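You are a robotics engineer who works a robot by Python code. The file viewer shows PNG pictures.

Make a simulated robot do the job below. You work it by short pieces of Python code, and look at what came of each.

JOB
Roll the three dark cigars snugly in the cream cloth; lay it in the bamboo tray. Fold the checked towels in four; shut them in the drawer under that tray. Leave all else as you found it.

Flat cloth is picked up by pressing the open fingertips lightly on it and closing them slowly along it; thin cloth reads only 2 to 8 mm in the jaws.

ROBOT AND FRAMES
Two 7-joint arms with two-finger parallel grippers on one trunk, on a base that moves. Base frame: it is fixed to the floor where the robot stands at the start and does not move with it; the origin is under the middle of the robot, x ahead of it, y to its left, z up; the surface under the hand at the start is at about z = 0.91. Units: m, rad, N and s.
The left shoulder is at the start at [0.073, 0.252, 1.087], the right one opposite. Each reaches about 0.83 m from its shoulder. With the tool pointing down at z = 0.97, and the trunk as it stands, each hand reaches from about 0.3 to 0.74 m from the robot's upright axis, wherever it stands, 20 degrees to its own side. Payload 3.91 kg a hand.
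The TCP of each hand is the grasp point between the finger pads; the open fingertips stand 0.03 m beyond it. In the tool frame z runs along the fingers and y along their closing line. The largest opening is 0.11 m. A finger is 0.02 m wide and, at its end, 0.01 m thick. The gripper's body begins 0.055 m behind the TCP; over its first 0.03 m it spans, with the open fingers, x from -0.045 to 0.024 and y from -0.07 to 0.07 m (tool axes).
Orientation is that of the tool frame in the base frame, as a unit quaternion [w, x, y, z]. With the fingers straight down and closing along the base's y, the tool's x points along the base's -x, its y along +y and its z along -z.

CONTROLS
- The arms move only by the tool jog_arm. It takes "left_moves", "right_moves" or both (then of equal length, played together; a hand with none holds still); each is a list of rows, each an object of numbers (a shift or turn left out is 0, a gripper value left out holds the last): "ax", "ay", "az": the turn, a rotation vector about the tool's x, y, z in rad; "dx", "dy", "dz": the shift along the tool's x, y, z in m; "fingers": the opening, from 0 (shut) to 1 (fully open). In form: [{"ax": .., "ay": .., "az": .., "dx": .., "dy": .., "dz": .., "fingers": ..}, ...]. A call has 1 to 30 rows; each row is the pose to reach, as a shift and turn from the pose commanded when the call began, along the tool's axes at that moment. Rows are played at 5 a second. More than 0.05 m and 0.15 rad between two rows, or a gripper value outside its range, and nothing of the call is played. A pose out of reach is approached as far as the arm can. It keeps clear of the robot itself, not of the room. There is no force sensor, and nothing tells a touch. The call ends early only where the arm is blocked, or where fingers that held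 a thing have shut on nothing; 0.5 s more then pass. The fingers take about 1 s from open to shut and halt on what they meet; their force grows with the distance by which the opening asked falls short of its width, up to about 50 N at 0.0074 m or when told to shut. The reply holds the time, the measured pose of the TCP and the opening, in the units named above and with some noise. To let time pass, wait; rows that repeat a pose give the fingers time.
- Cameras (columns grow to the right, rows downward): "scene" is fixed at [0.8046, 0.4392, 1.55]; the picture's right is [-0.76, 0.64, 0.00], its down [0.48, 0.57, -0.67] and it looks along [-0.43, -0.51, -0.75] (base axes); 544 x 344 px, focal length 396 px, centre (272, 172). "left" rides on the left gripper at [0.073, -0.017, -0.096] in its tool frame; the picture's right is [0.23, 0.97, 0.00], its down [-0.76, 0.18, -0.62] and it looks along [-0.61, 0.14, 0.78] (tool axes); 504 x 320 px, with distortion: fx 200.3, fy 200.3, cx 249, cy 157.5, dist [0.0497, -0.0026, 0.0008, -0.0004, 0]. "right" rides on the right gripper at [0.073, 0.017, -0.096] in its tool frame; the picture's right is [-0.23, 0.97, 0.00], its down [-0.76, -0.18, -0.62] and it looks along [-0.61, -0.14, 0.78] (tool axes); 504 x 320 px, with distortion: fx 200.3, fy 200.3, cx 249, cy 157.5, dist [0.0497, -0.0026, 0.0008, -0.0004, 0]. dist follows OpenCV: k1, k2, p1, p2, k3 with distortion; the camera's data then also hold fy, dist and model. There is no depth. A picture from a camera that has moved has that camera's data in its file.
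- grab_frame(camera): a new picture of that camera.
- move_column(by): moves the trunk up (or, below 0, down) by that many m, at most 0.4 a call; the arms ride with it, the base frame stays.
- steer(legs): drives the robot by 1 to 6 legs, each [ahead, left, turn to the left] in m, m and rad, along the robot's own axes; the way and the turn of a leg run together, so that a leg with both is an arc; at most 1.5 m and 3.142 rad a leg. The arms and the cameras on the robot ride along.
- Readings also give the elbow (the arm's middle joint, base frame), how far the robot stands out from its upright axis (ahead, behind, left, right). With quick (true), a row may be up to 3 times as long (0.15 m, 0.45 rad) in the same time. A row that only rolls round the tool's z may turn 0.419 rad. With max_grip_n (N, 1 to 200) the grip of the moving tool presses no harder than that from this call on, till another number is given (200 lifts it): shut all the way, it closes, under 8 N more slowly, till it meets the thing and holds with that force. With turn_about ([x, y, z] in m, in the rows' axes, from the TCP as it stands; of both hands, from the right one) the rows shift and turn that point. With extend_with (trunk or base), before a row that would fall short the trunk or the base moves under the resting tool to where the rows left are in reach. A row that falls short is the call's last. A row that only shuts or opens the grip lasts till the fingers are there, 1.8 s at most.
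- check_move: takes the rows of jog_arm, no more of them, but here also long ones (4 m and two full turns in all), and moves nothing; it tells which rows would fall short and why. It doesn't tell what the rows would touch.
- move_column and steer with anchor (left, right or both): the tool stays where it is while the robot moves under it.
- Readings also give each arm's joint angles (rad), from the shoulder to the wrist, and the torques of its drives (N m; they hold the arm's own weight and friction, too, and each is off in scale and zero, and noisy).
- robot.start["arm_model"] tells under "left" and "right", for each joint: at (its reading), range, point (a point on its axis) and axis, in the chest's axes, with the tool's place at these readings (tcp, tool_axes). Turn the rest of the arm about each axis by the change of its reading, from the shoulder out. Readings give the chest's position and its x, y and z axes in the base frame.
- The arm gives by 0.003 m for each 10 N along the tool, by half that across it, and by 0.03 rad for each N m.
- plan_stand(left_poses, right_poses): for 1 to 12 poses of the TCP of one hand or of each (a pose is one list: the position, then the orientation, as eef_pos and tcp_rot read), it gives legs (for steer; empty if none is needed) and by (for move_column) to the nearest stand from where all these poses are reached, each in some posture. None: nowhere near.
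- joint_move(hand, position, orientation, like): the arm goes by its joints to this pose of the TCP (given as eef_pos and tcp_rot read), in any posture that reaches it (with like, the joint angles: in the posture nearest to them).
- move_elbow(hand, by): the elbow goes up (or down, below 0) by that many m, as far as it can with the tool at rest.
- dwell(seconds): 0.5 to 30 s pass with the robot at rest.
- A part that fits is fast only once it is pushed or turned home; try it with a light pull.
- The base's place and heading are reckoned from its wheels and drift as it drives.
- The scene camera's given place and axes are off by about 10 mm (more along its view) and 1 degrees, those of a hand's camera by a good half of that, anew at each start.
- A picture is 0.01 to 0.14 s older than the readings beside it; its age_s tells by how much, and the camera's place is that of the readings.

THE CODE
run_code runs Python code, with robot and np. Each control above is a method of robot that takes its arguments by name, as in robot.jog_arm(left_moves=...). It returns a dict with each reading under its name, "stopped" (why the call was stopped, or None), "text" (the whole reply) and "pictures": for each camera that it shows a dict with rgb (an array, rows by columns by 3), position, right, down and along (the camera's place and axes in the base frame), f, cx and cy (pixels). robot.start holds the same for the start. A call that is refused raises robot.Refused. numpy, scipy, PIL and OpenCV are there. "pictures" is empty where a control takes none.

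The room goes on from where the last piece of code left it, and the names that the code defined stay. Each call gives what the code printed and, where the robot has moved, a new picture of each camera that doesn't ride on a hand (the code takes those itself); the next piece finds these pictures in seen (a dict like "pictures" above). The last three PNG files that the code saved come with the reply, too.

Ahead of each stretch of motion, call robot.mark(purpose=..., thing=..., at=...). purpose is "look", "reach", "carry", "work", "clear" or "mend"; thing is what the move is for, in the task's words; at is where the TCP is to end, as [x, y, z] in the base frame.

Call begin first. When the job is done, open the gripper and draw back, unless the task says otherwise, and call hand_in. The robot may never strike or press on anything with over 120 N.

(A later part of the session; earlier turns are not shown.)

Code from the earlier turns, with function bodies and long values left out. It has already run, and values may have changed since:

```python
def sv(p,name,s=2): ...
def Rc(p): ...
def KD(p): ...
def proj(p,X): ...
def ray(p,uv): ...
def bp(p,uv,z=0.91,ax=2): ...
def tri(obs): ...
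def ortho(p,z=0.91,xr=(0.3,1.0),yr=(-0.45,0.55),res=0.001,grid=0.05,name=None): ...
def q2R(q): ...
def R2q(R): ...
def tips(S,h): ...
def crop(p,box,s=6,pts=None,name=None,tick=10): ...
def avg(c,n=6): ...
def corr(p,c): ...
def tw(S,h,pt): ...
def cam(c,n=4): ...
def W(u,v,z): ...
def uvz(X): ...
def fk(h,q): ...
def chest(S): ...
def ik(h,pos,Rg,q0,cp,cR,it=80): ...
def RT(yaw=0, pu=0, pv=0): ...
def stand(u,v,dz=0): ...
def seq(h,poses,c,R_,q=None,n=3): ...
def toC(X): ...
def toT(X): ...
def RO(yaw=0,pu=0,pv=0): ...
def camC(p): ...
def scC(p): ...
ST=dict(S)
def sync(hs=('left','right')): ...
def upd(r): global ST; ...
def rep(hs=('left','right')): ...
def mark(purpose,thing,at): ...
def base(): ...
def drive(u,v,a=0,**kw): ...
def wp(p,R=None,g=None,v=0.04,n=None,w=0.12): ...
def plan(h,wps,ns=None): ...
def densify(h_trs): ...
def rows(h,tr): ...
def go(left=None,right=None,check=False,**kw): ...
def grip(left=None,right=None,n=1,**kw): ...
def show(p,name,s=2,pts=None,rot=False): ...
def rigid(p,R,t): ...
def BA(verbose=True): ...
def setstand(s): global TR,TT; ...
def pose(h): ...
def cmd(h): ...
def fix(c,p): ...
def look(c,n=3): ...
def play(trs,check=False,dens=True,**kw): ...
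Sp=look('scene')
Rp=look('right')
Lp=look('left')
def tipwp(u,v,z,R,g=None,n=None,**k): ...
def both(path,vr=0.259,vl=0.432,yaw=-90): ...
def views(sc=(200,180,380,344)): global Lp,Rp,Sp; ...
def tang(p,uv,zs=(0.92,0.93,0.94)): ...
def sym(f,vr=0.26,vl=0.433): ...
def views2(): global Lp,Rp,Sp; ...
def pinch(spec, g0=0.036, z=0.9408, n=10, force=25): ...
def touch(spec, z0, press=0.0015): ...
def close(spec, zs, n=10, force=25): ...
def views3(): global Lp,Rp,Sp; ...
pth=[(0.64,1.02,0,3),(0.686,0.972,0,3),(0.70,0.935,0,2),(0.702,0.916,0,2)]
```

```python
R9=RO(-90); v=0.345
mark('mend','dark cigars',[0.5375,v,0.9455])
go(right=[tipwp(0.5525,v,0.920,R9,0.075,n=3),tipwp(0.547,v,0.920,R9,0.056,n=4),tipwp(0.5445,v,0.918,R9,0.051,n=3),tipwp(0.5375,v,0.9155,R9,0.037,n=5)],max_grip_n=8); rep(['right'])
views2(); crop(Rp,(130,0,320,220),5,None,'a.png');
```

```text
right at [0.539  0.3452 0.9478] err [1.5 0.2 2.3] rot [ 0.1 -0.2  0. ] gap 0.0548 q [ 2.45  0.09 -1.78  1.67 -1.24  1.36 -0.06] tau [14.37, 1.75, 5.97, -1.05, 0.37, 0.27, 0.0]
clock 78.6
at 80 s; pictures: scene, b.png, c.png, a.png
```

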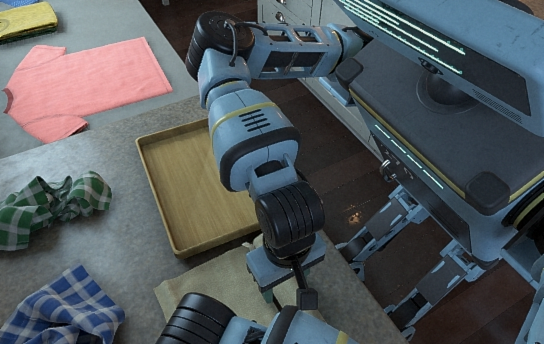

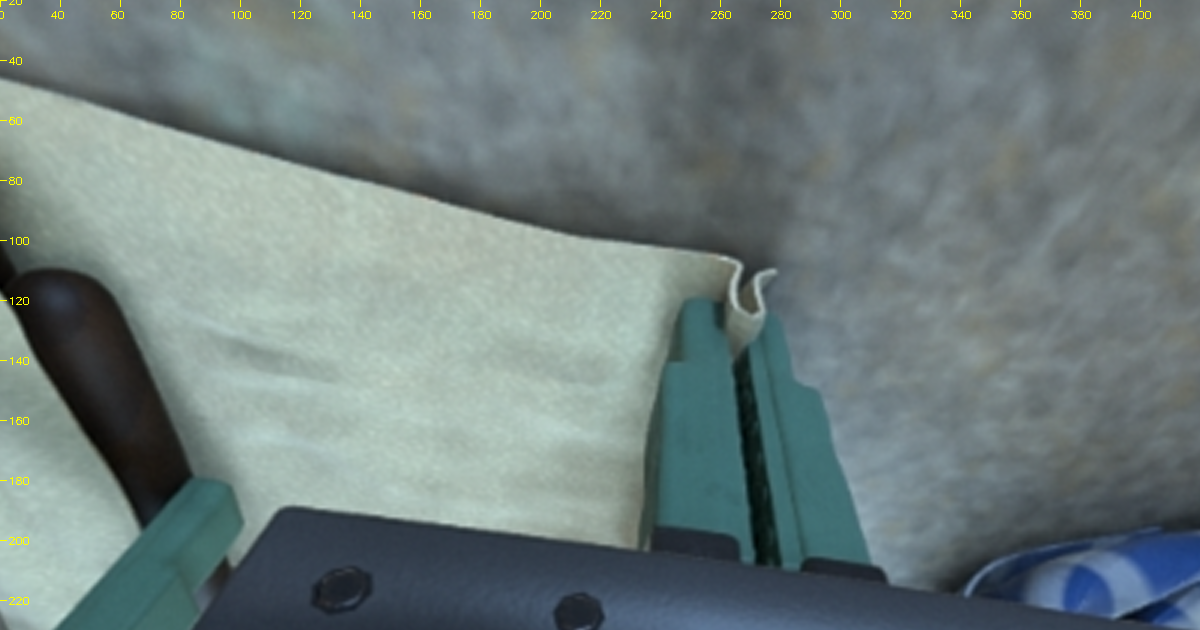

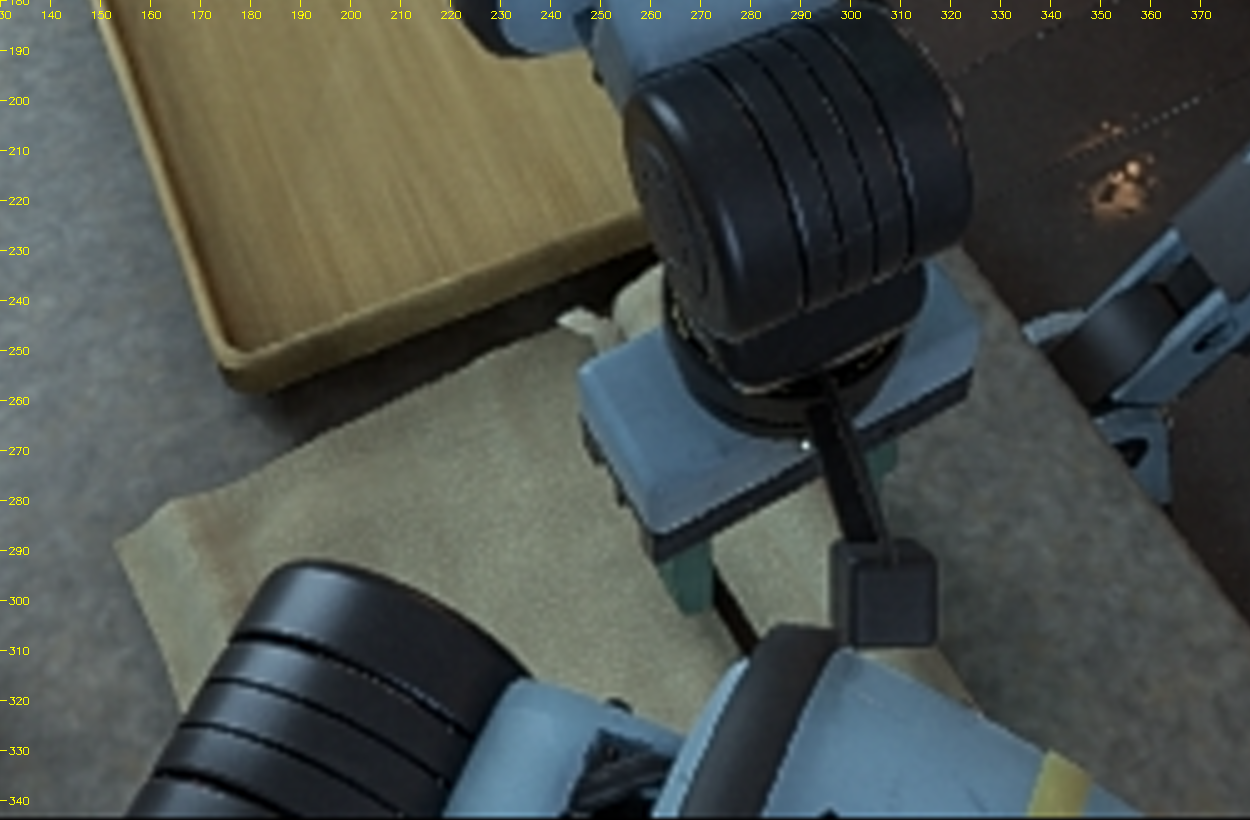

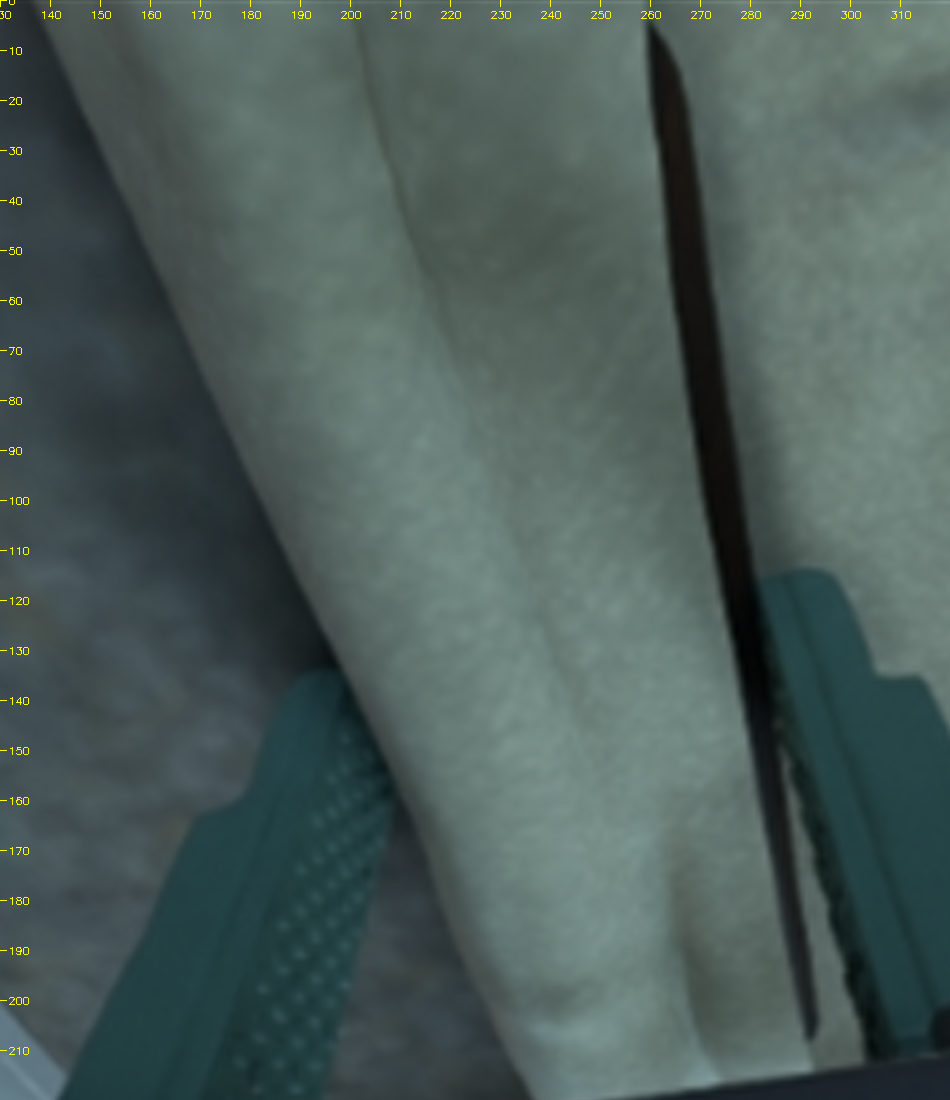

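```python
Rb=RO(-90,-45)
wr=[tipwp(0.539,v,0.919,R9,0.068,n=2),tipwp(0.537,v,0.948,RO(-90,-6),0.066,n=2),tipwp(0.492,v,0.95,RO(-90,-30),0.01,n=4),tipwp(0.492,v,0.93,Rb,0.0,n=3),tipwp(0.5015,v,0.9225,Rb,0.0,n=2)]
wl=[tipwp(0.706,0.433,0.918,R9,0.022,n=2),tipwp(0.712,0.43,0.945,R9,0.034,n=2),tipwp(0.714,0.36,0.945,R9,0.036,n=4),tipwp(0.714,0.348,0.935,R9,0.036,n=3),tipwp(0.714,0.347,0.928,R9,0.036,n=2)]
go(left=wl,right=wr,check=True)
```

```text
13 rows: every row is in reach
at 82 s; pictures: scene
```

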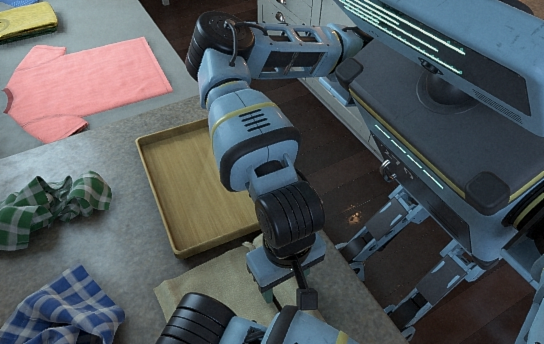

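```python
mark('mend','dark cigars',[0.48,v,0.944])
go(left=wl,right=wr); rep()
views2(); show(Rp,'a.png')
print(bp(Lp,[(296,124)],0.9135))
```

```text
left at [0.7136 0.3476 0.9579] err [-0.4  0.6 -0.1] rot [0.1 0.1 0.2] gap 0.0345 q [ 2.32  0.18 -1.77  1.11  1.83 -1.52 -0.66] tau [20.94, -0.09, 6.69, -1.71, -0.04, 0.08, -0.01]
right at [0.4786 0.3447 0.9451] err [-1.7 -0.3  1.4] rot [-0.3  0.4  0. ] gap 0.0154 q [ 2.64 -0.11 -1.88  2.2  -1.94  1.5   0.78] tau [10.96, 3.49, 3.78, -3.39, -0.69, 0.17, 0.12]
clock 86.5
[[0.7421 0.3537 0.9135]]
at 87 s; pictures: scene, b.png, c.png, a.png
```

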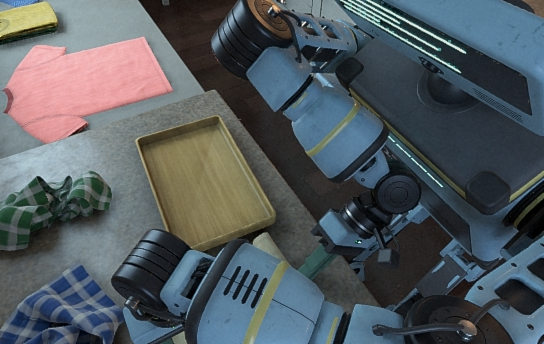

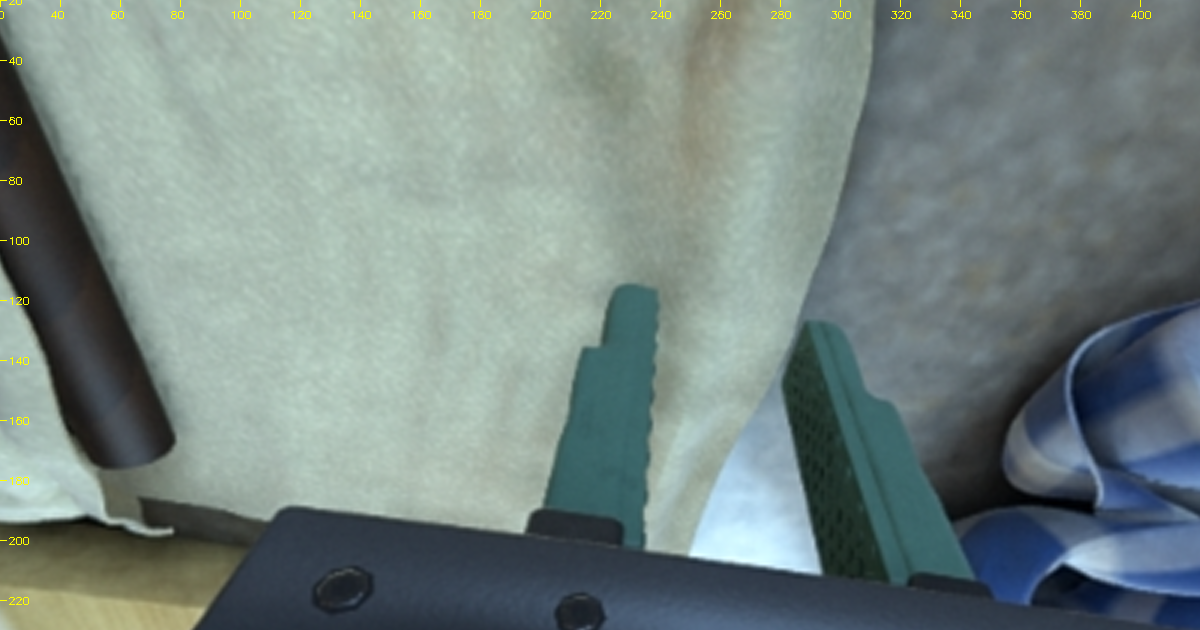

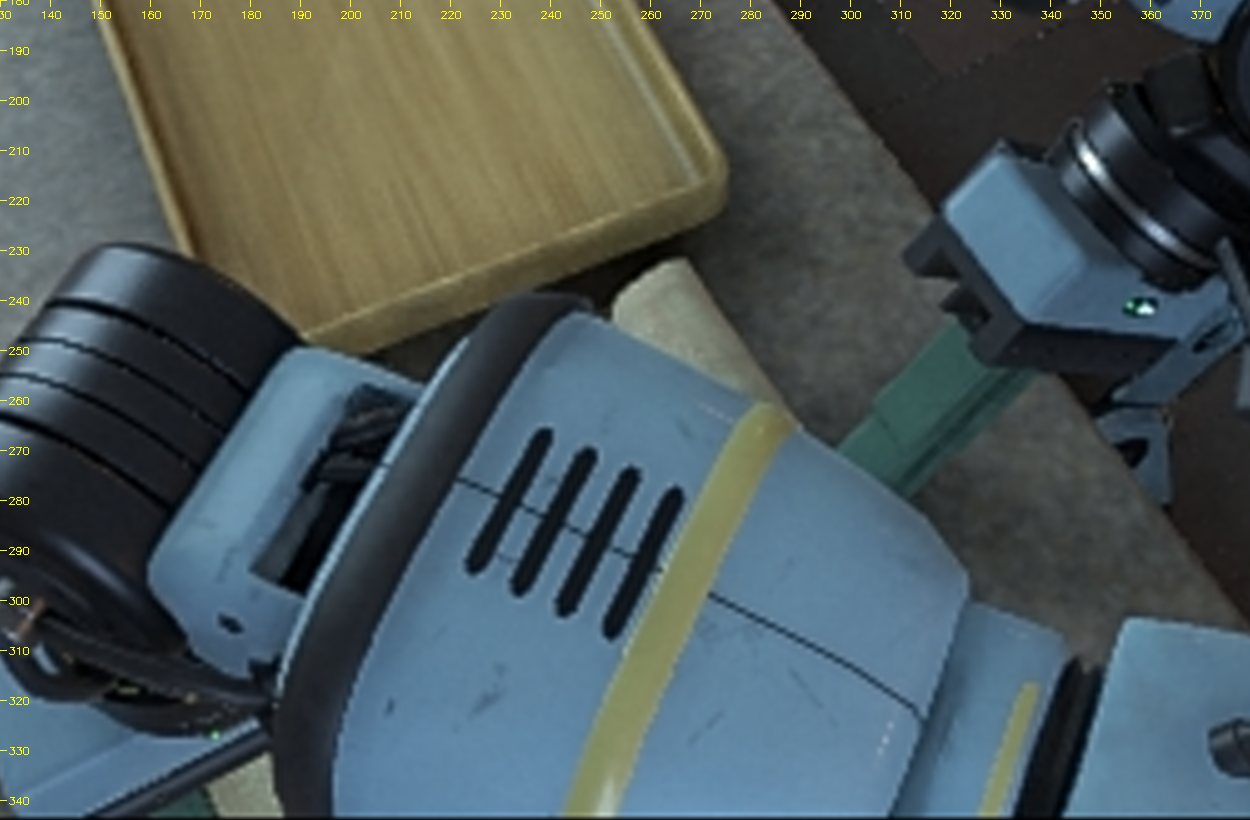

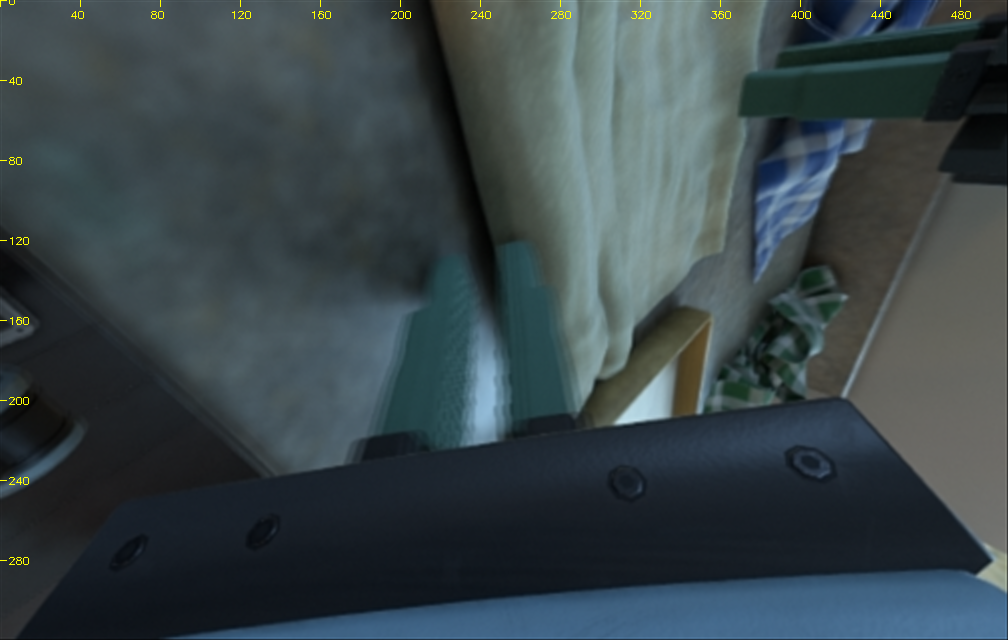

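```python
go(left=[wp([0.718,0.347,0.946],R9,0.036,n=2)])
zs=touch({'left':((0.718,0.347),R9,0.036)},0.9375)
close({'left':(-0.016,0)},zs)
assert ST['left_finger_gap']>0.001
go(left=[tipwp(u,0.347,z,R9,n=n) for u,z,n in[(0.698,0.94,2),(0.68,0.982,2),(0.635,1.028,3),(0.575,1.047,4)]]); rep()
Rp=look('right'); Lp=look('left'); show(Rp,'a.png'); show(Lp,'b.png')
```

```text
left cmd 0.9375 give 2.3 mm
left at [0.7029 0.3477 0.9401] err [0.9 0.7 1.8] rot [-0.1  0.1 -0.1] gap 0.0023 q [ 2.3   0.21 -1.77  1.19  1.8  -1.49 -0.61] tau [18.59, -0.25, 5.89, -0.64, 0.08, -0.02, 0.05]
clock 91.2
left at [0.5753 0.3476 1.0773] err [0.3 0.6 0.3] rot [-0.   0.3 -0.1] gap 0.0023 q [ 2.58  0.36 -1.64  1.65  2.02 -1.64 -0.28] tau [16.29, -0.6, 7.16, -3.32, 0.01, 0.04, -0.04]
right at [0.4808 0.3455 0.9434] err [ 0.5  0.5 -0.3] rot [-0.1 -0.1 -0. ] gap 0.0 q [ 2.64 -0.11 -1.88  2.2  -1.95  1.5   0.79] tau [11.99, 3.78, 5.09, -2.42, -0.42, 0.73, 0.04]
clock 93.8
at 95 s; pictures: scene, a.png, b.png
```

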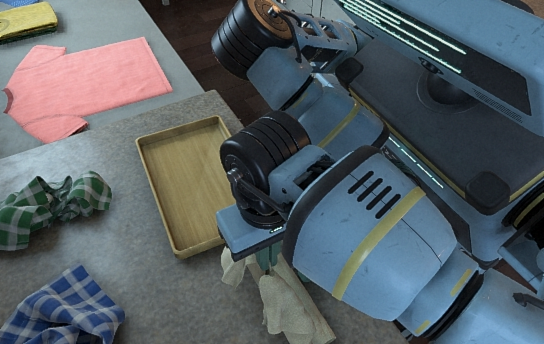

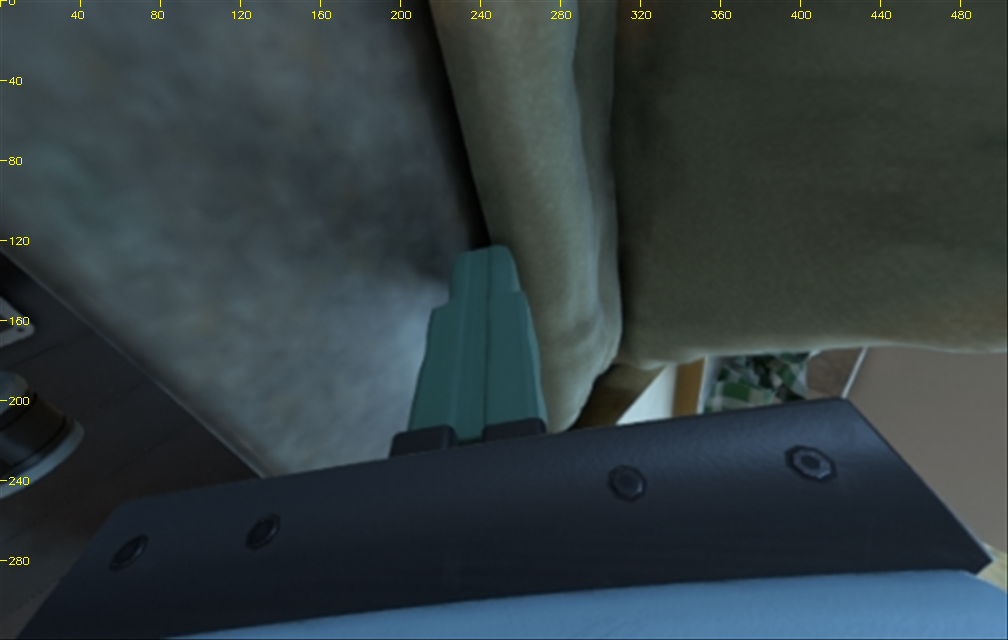

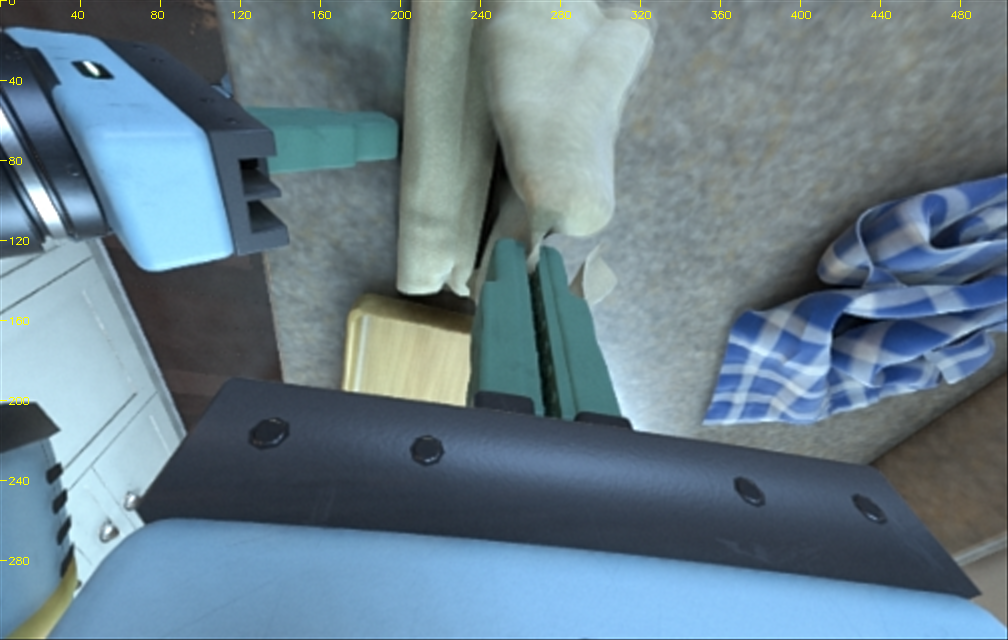

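```python
mark('mend','dark cigars',[0.535,0.347,1.10])
go(left=[tipwp(u,0.347,z,R9,n=n) for u,z,n in[(0.562,1.06,3),(0.545,1.069,3)]]); rep()
Rp=look('right'); Lp=look('left'); crop(Rp,(180,0,400,230),4,None,'a.png'); crop(Lp,(160,0,340,180),5,None,'b.png');
```

```text
left at [0.5451 0.3479 1.0985] err [ 0.1  0.9 -0.5] rot [-0.   0.3 -0.2] gap 0.0023 q [ 2.62  0.38 -1.59  1.72  2.07 -1.67 -0.21] tau [16.01, 0.2, 7.33, -3.41, 0.03, 0.06, 0.01]
right at [0.4807 0.3456 0.9435] err [ 0.4  0.6 -0.2] rot [-0.1 -0.1 -0. ] gap 0.0 q [ 2.64 -0.11 -1.88  2.2  -1.95  1.5   0.79] tau [12.11, 4.76, 5.18, -2.15, -0.53, 0.79, 0.01]
clock 96.4
at 97 s; pictures: scene, a.png, b.png
```

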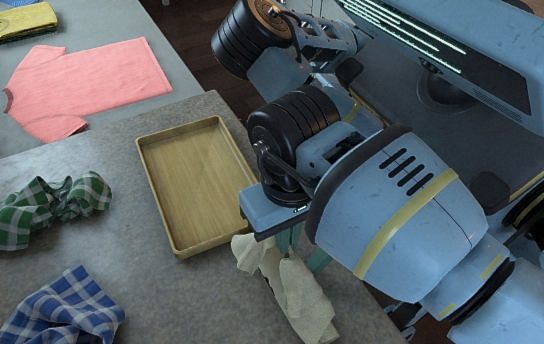

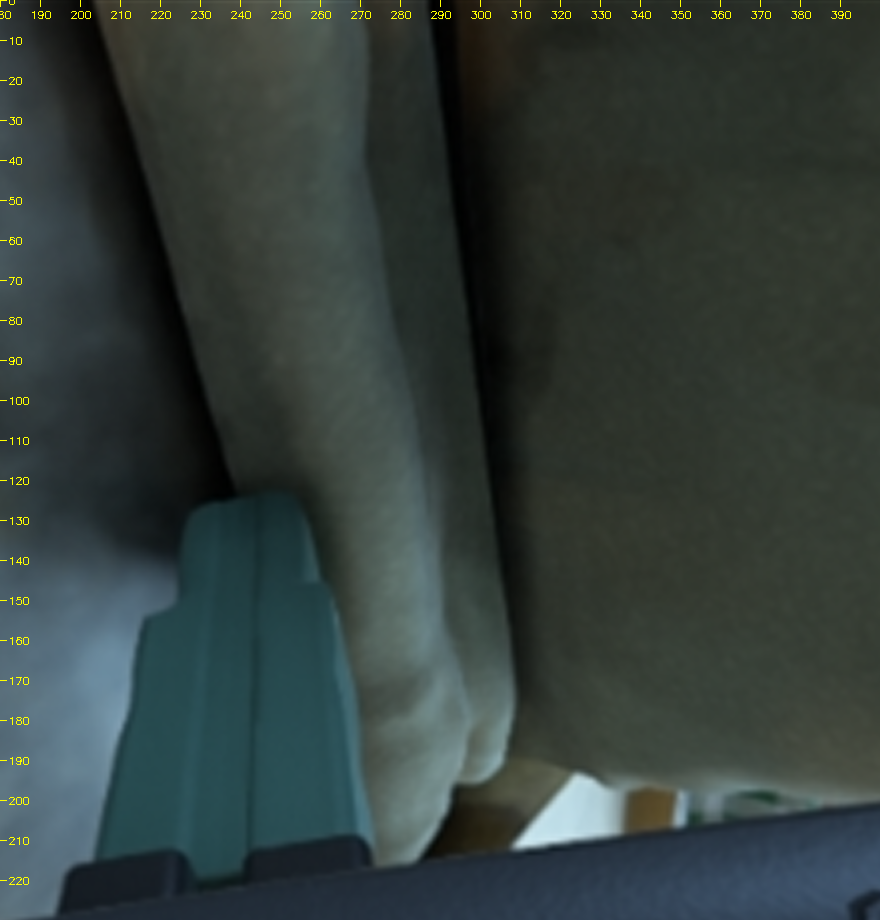

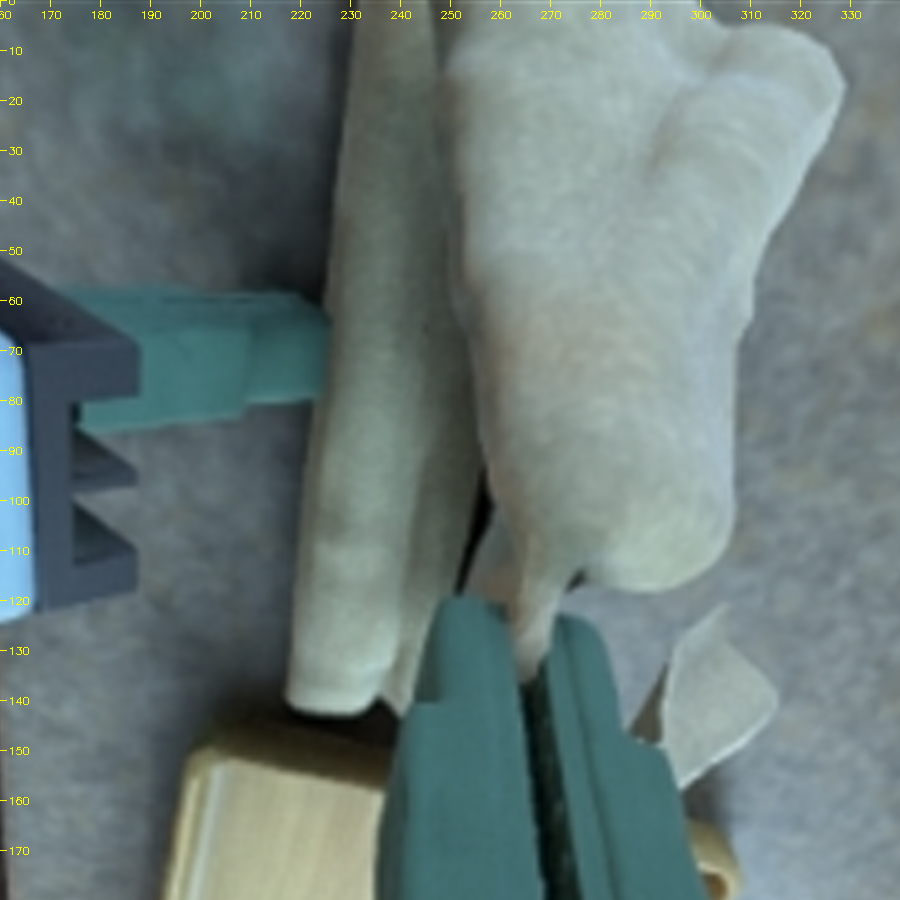

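```python
def uz(p,uv):  # line in the u-z plane of a feature that runs along v
    d=ray(p,[uv])[0]; return p['position'][[0,2]],d[[0,2]]/np.linalg.norm(d[[0,2]])
def xuz(a,b):
    (p,d),(q,e)=a,b; t=np.linalg.solve(np.c_[d,-e],q-p); return p+t[0]*d
print('flap end',xuz(uz(Rp,(303,125)),uz(Lp,(255,100))))
print('rear L',bp(Lp,[(230,5),(223,80),(217.5,137)],0.923))
print('crease',xuz(uz(Rp,(287,125)),uz(Lp,(241,115))))
print('R dark',[xuz(uz(Rp,(308,100)),(np.array([u,1.]),np.array([0,-1.]))) for u in(0.53,0.54,0.55)])
print(tri([(Rp,(296,196)),(Lp,(236,139.5))]))
crop(look('scene'),(210,200,360,344),6,None,'c.png');
r=Rp['rgb'].astype(float); q=dict(Rp); q['rgb']=np.clip(255*(r/90)**0.7,0,255); crop(q,(180,0,400,230),4,None,'a.png');
```

```text
flap end [0.5512 0.9371]
rear L [[0.5028 0.4081 0.923 ]
 [0.5054 0.3303 0.923 ]
 [0.5086 0.2402 0.923 ]]
crease [0.5375 0.9321]
R dark [array([0.53  , 0.9563]), array([0.54  , 0.9498]), array([0.55  , 0.9434])]
(array([0.5385, 0.2481, 0.9312]), [0.001, 0.001])
at 97 s; pictures: c.png, a.png
```

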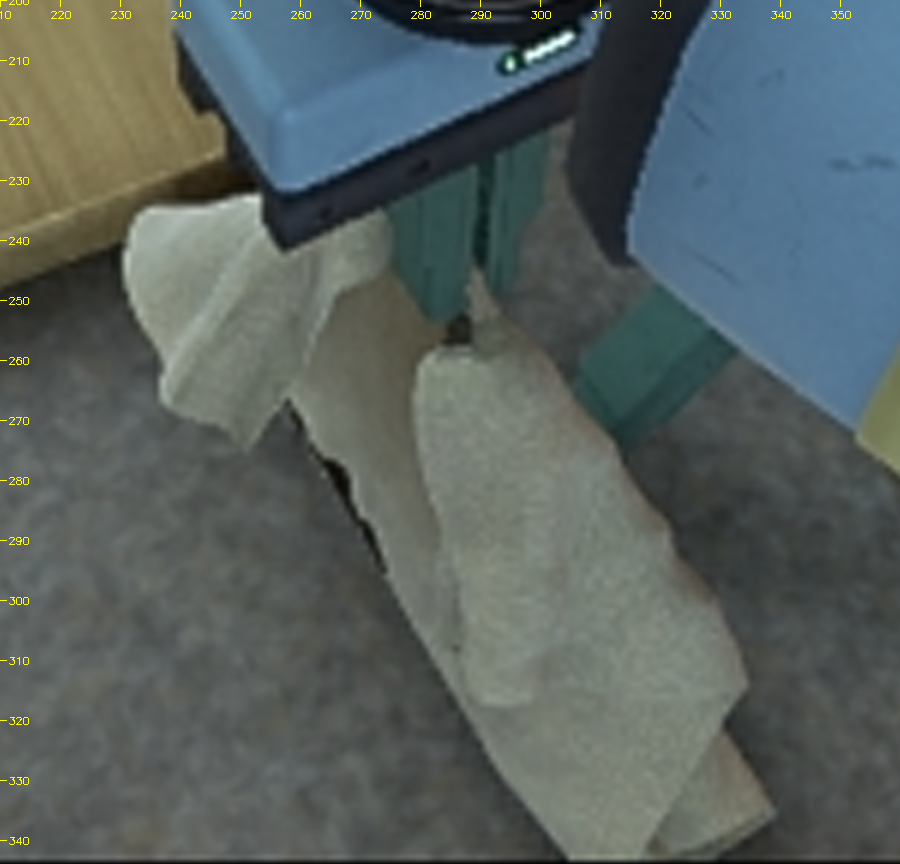

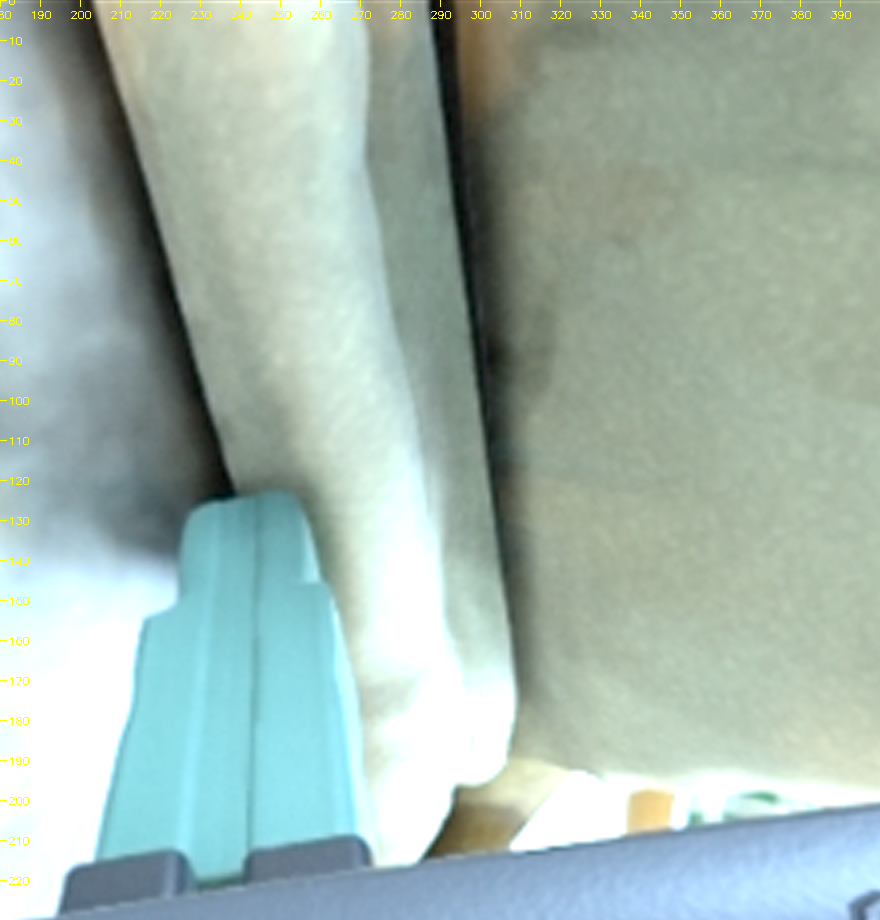

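```python
mark('mend','dark cigars',[0.527,0.347,1.109])
go(left=[tipwp(u,0.347,z,R9,n=n) for u,z,n in[(0.53,1.079,4)]]); rep()
def bright(p,m=110):
    q=dict(p); q['rgb']=np.clip(255*(p['rgb'].astype(float)/m)**0.7,0,255); return q
Rp=look('right'); Lp=look('left'); crop(bright(Rp),(180,0,400,230),4,None,'a.png'); crop(Lp,(160,0,340,180),5,None,'b.png'); crop(look('scene'),(210,200,360,344),6,None,'c.png');
```

```text
left at [0.5303 0.3476 1.1084] err [ 0.3  0.6 -0.6] rot [-0.   0.3 -0.2] gap 0.0023 q [ 2.65  0.39 -1.58  1.75  2.11 -1.67 -0.18] tau [15.55, -0.61, 7.43, -3.73, 0.03, 0.09, 0.04]
right at [0.4808 0.3456 0.9434] err [ 0.5  0.6 -0.3] rot [-0.1 -0.1 -0. ] gap 0.0 q [ 2.64 -0.11 -1.88  2.2  -1.95  1.5   0.79] tau [12.46, 4.31, 5.33, -2.19, -0.53, 0.79, 0.02]
clock 97.8
at 98 s; pictures: scene, a.png, b.png, c.png
```

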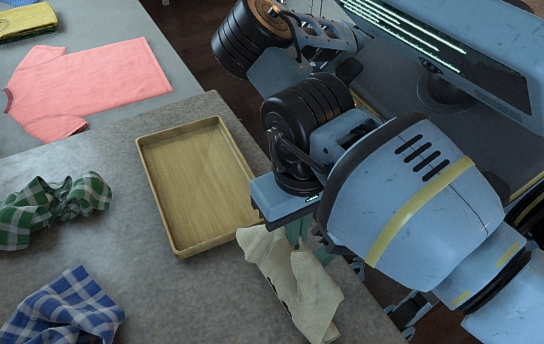

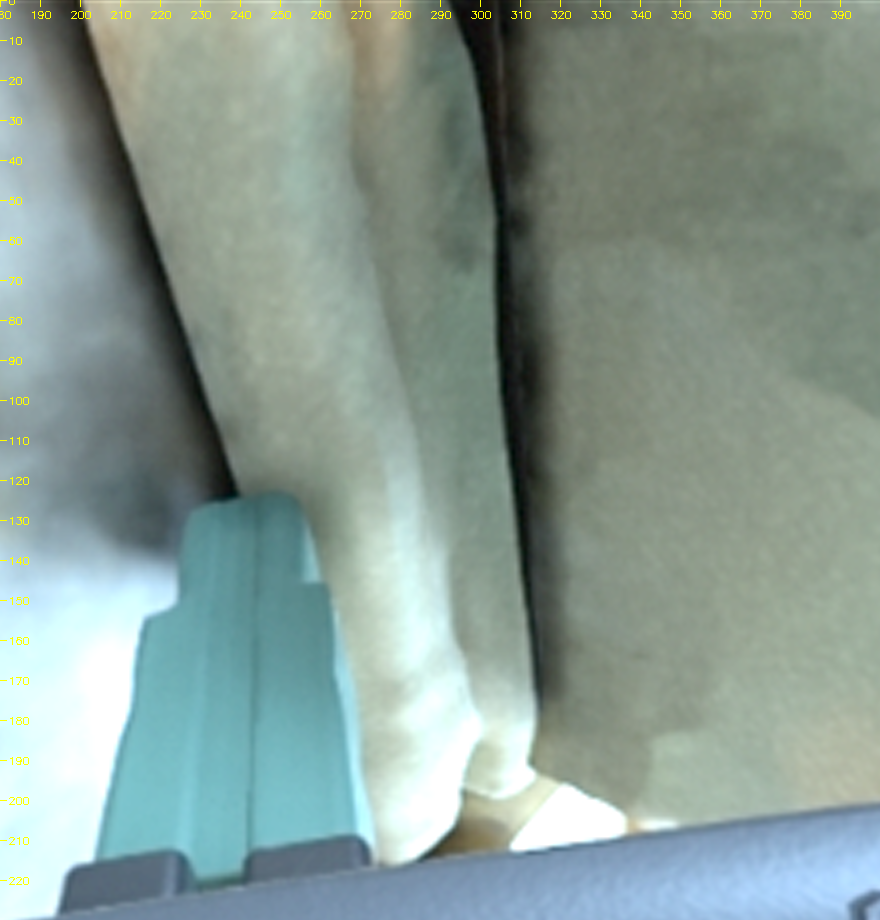

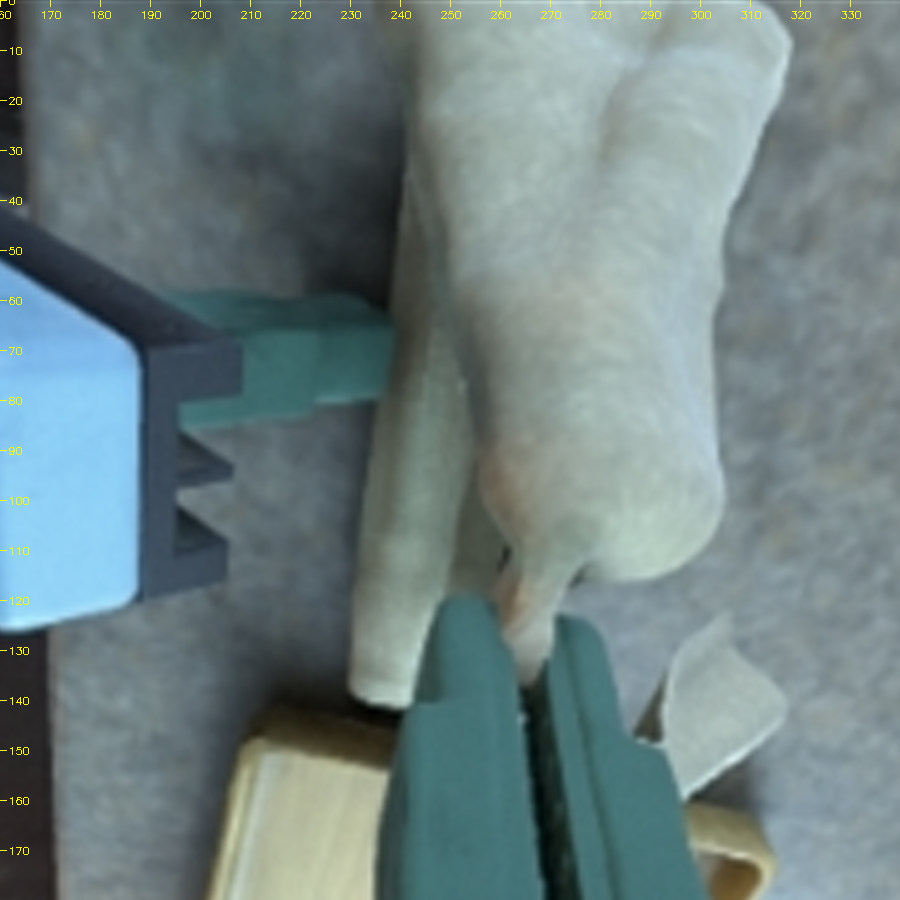

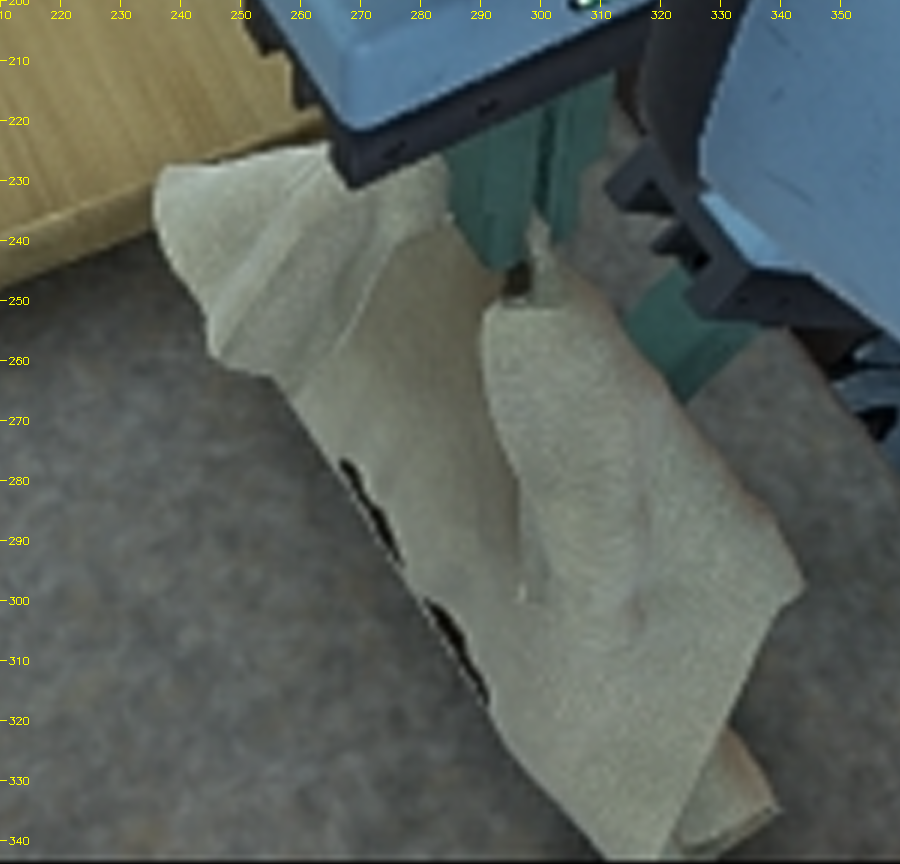

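```python
vert=lambda u:(np.array([u,1.]),np.array([0,-1.]))
Sp=look('scene')
print('flap end',xuz(uz(Rp,(309,130)),uz(Lp,(260,112))))
print('cig top ray',[xuz(uz(Rp,(313,100)),vert(u)).round(4).tolist() for u in(0.53,0.54,0.55)])
print('front sil',[bp(Sp,[(277,296),(258,264),(305,343)],z)[:,:2].round(4).tolist() for z in(0.92,0.93,0.94)])
print('patch',[bp(Sp,[(272,285),(286,308)],z)[:,:2].round(4).tolist() for z in(0.92,0.93,0.94)])
print('rear',bp(Lp,[(241,30),(235,85),(230,135)],0.923))
```

```text
flap end [0.5469 0.9451]
cig top ray [[0.53, 0.9595], [0.54, 0.9534], [0.55, 0.9473]]
front sil [[[0.5552, 0.3514], [0.5549, 0.2847], [0.5554, 0.4373]], [[0.5576, 0.3551], [0.5573, 0.2895], [0.5578, 0.4396]], [[0.56, 0.3588], [0.5597, 0.2942], [0.5602, 0.4419]]]
patch [[[0.5528, 0.3306], [0.5526, 0.3761]], [[0.5552, 0.3346], [0.555, 0.3794]], [[0.5577, 0.3386], [0.5575, 0.3827]]]
rear [[0.5028 0.3872 0.923 ]
 [0.5066 0.3231 0.923 ]
 [0.5124 0.241  0.923 ]]
at 98 s; pictures: none, as the robot has not moved
```

```python
mark('mend','dark cigars',[0.487,0.347,1.11])
go(left=[tipwp(u,0.347,z,R9,n=n) for u,z,n in[(0.508,1.082,3),(0.487,1.080,3)]]); rep()
Rp=look('right'); Lp=look('left'); Sp=look('scene'); crop(bright(Rp),(180,0,400,230),4,None,'a.png'); crop(Lp,(180,0,360,180),5,None,'b.png'); crop(Sp,(230,200,380,344),6,None,'c.png');
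```

```text
left at [0.4869 0.3479 1.1096] err [-0.1  0.9 -0.4] rot [-0.2  0.3 -0.2] gap 0.0023 q [ 2.67  0.42 -1.54  1.89  2.15 -1.65 -0.07] tau [14.11, 0.22, 6.8, -3.97, 0.03, 0.07, 0.0]
right at [0.4807 0.3456 0.9434] err [ 0.4  0.6 -0.3] rot [-0.1 -0.1 -0. ] gap 0.0 q [ 2.63 -0.11 -1.88  2.2  -1.95  1.5   0.79] tau [12.44, 4.36, 5.38, -2.48, -0.54, 0.86, -0.03]
clock 99.7
at 100 s; pictures: scene, a.png, b.png, c.png
```

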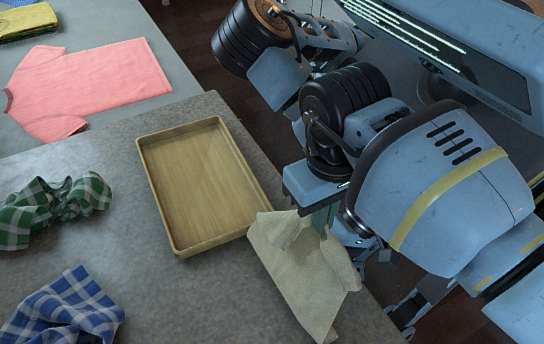

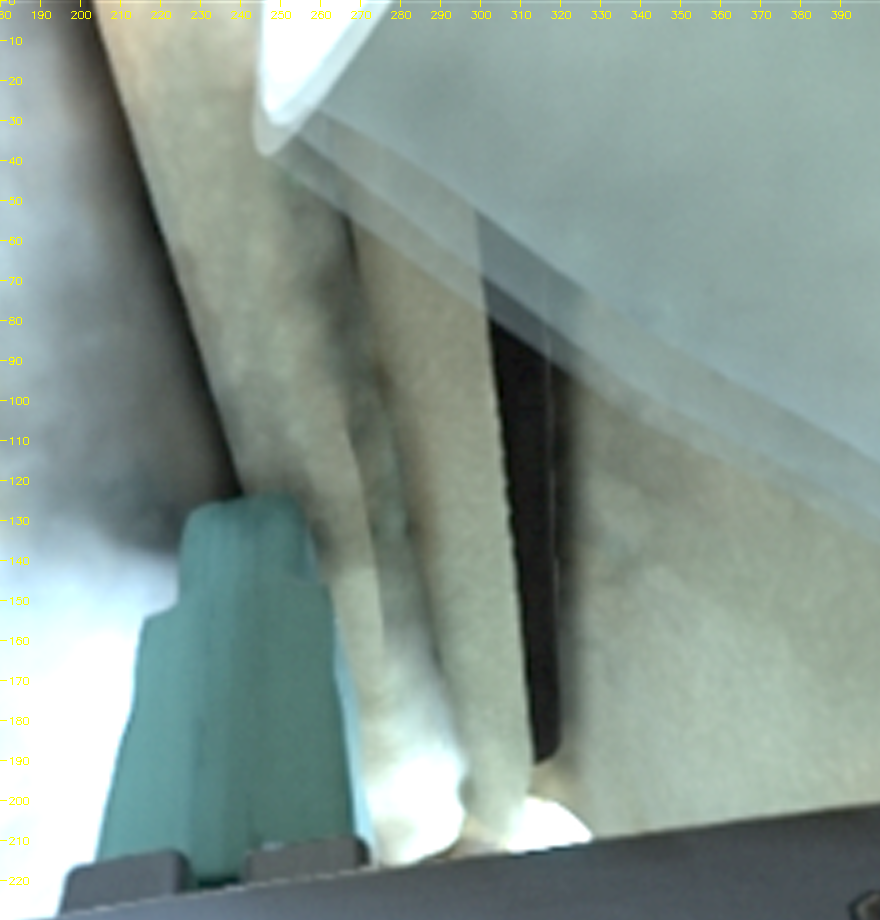

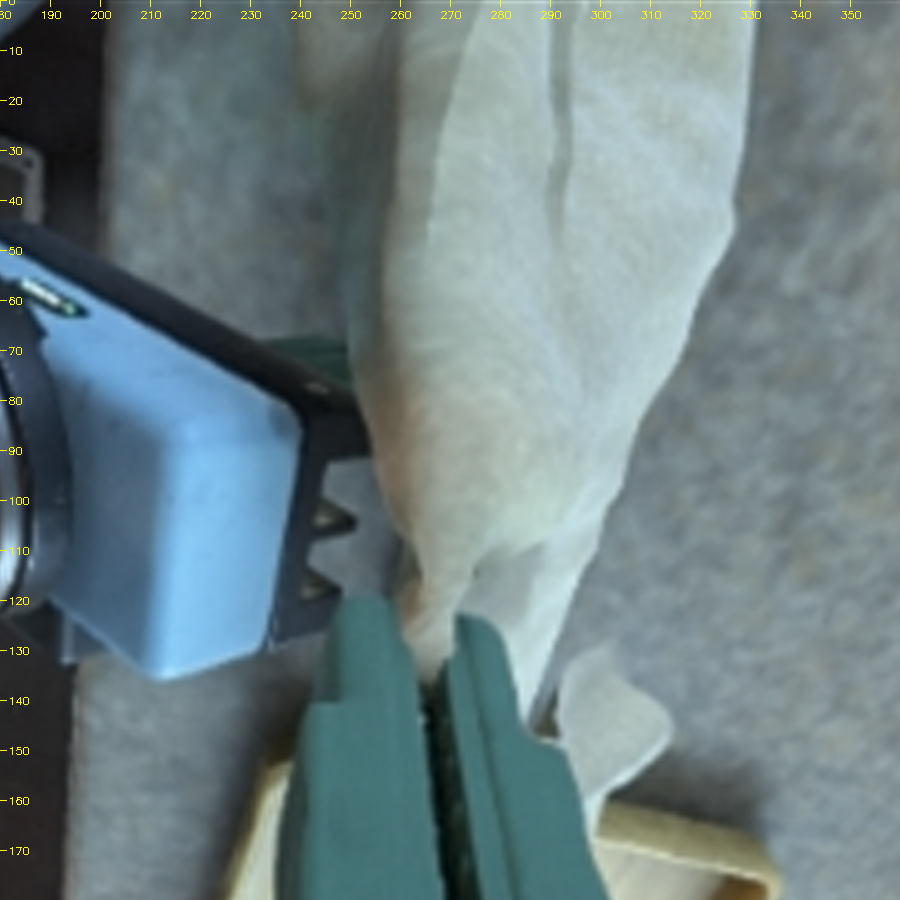

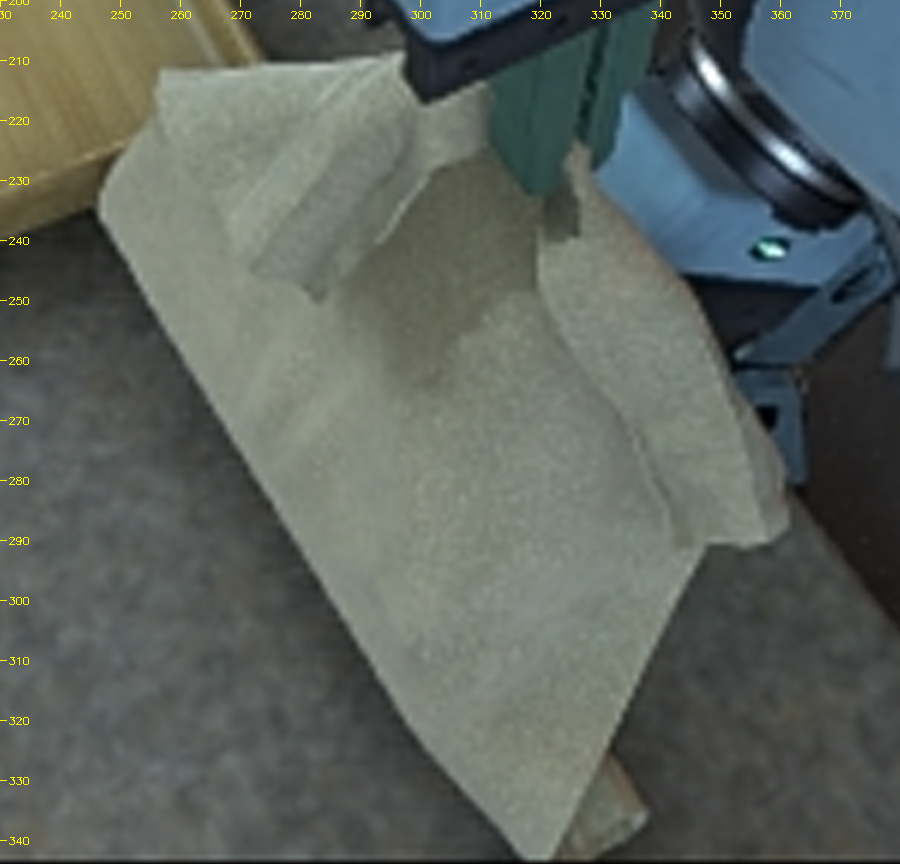

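```python
Rp=look('right'); Sp=look('scene'); crop(bright(Rp),(180,0,400,230),4,None,'a.png'); crop(Sp,(230,200,380,344),6,None,'c.png')
print('cig top ray',[xuz(uz(Rp,(318.5,130)),vert(u)).round(4).tolist() for u in(0.52,0.53,0.54,0.55)])
print('flap end ray',[xuz(uz(Rp,(307.5,130)),vert(u)).round(4).tolist() for u in(0.51,0.52,0.53,0.54)])
print('crease ray',[xuz(uz(Rp,(282,130)),vert(u)).round(4).tolist() for u in(0.51,0.52,0.53,0.54)])
print('front sil',[bp(Sp,[(279,289),(258,255),(300,324)],z)[:,:2].round(4).tolist() for z in(0.92,0.93,0.94)])
print('cig end',bp(Rp,[(316,190)],0.265,1))
```

```text
cig top ray [[0.52, 0.9687], [0.53, 0.9629], [0.54, 0.9572], [0.55, 0.9514]]
flap end ray [[0.51, 0.9681], [0.52, 0.9615], [0.53, 0.955], [0.54, 0.9484]]
crease ray [[0.51, 0.9504], [0.52, 0.9417], [0.53, 0.9329], [0.54, 0.9241]]
front sil [[[0.5461, 0.3425], [0.5465, 0.2692], [0.5466, 0.4091]], [[0.5486, 0.3463], [0.549, 0.2742], [0.5491, 0.4118]], [[0.5512, 0.3501], [0.5516, 0.2791], [0.5517, 0.4146]]]
cig end [[0.5451 0.265  0.9507]]
at 100 s; pictures: a.png, c.png
```

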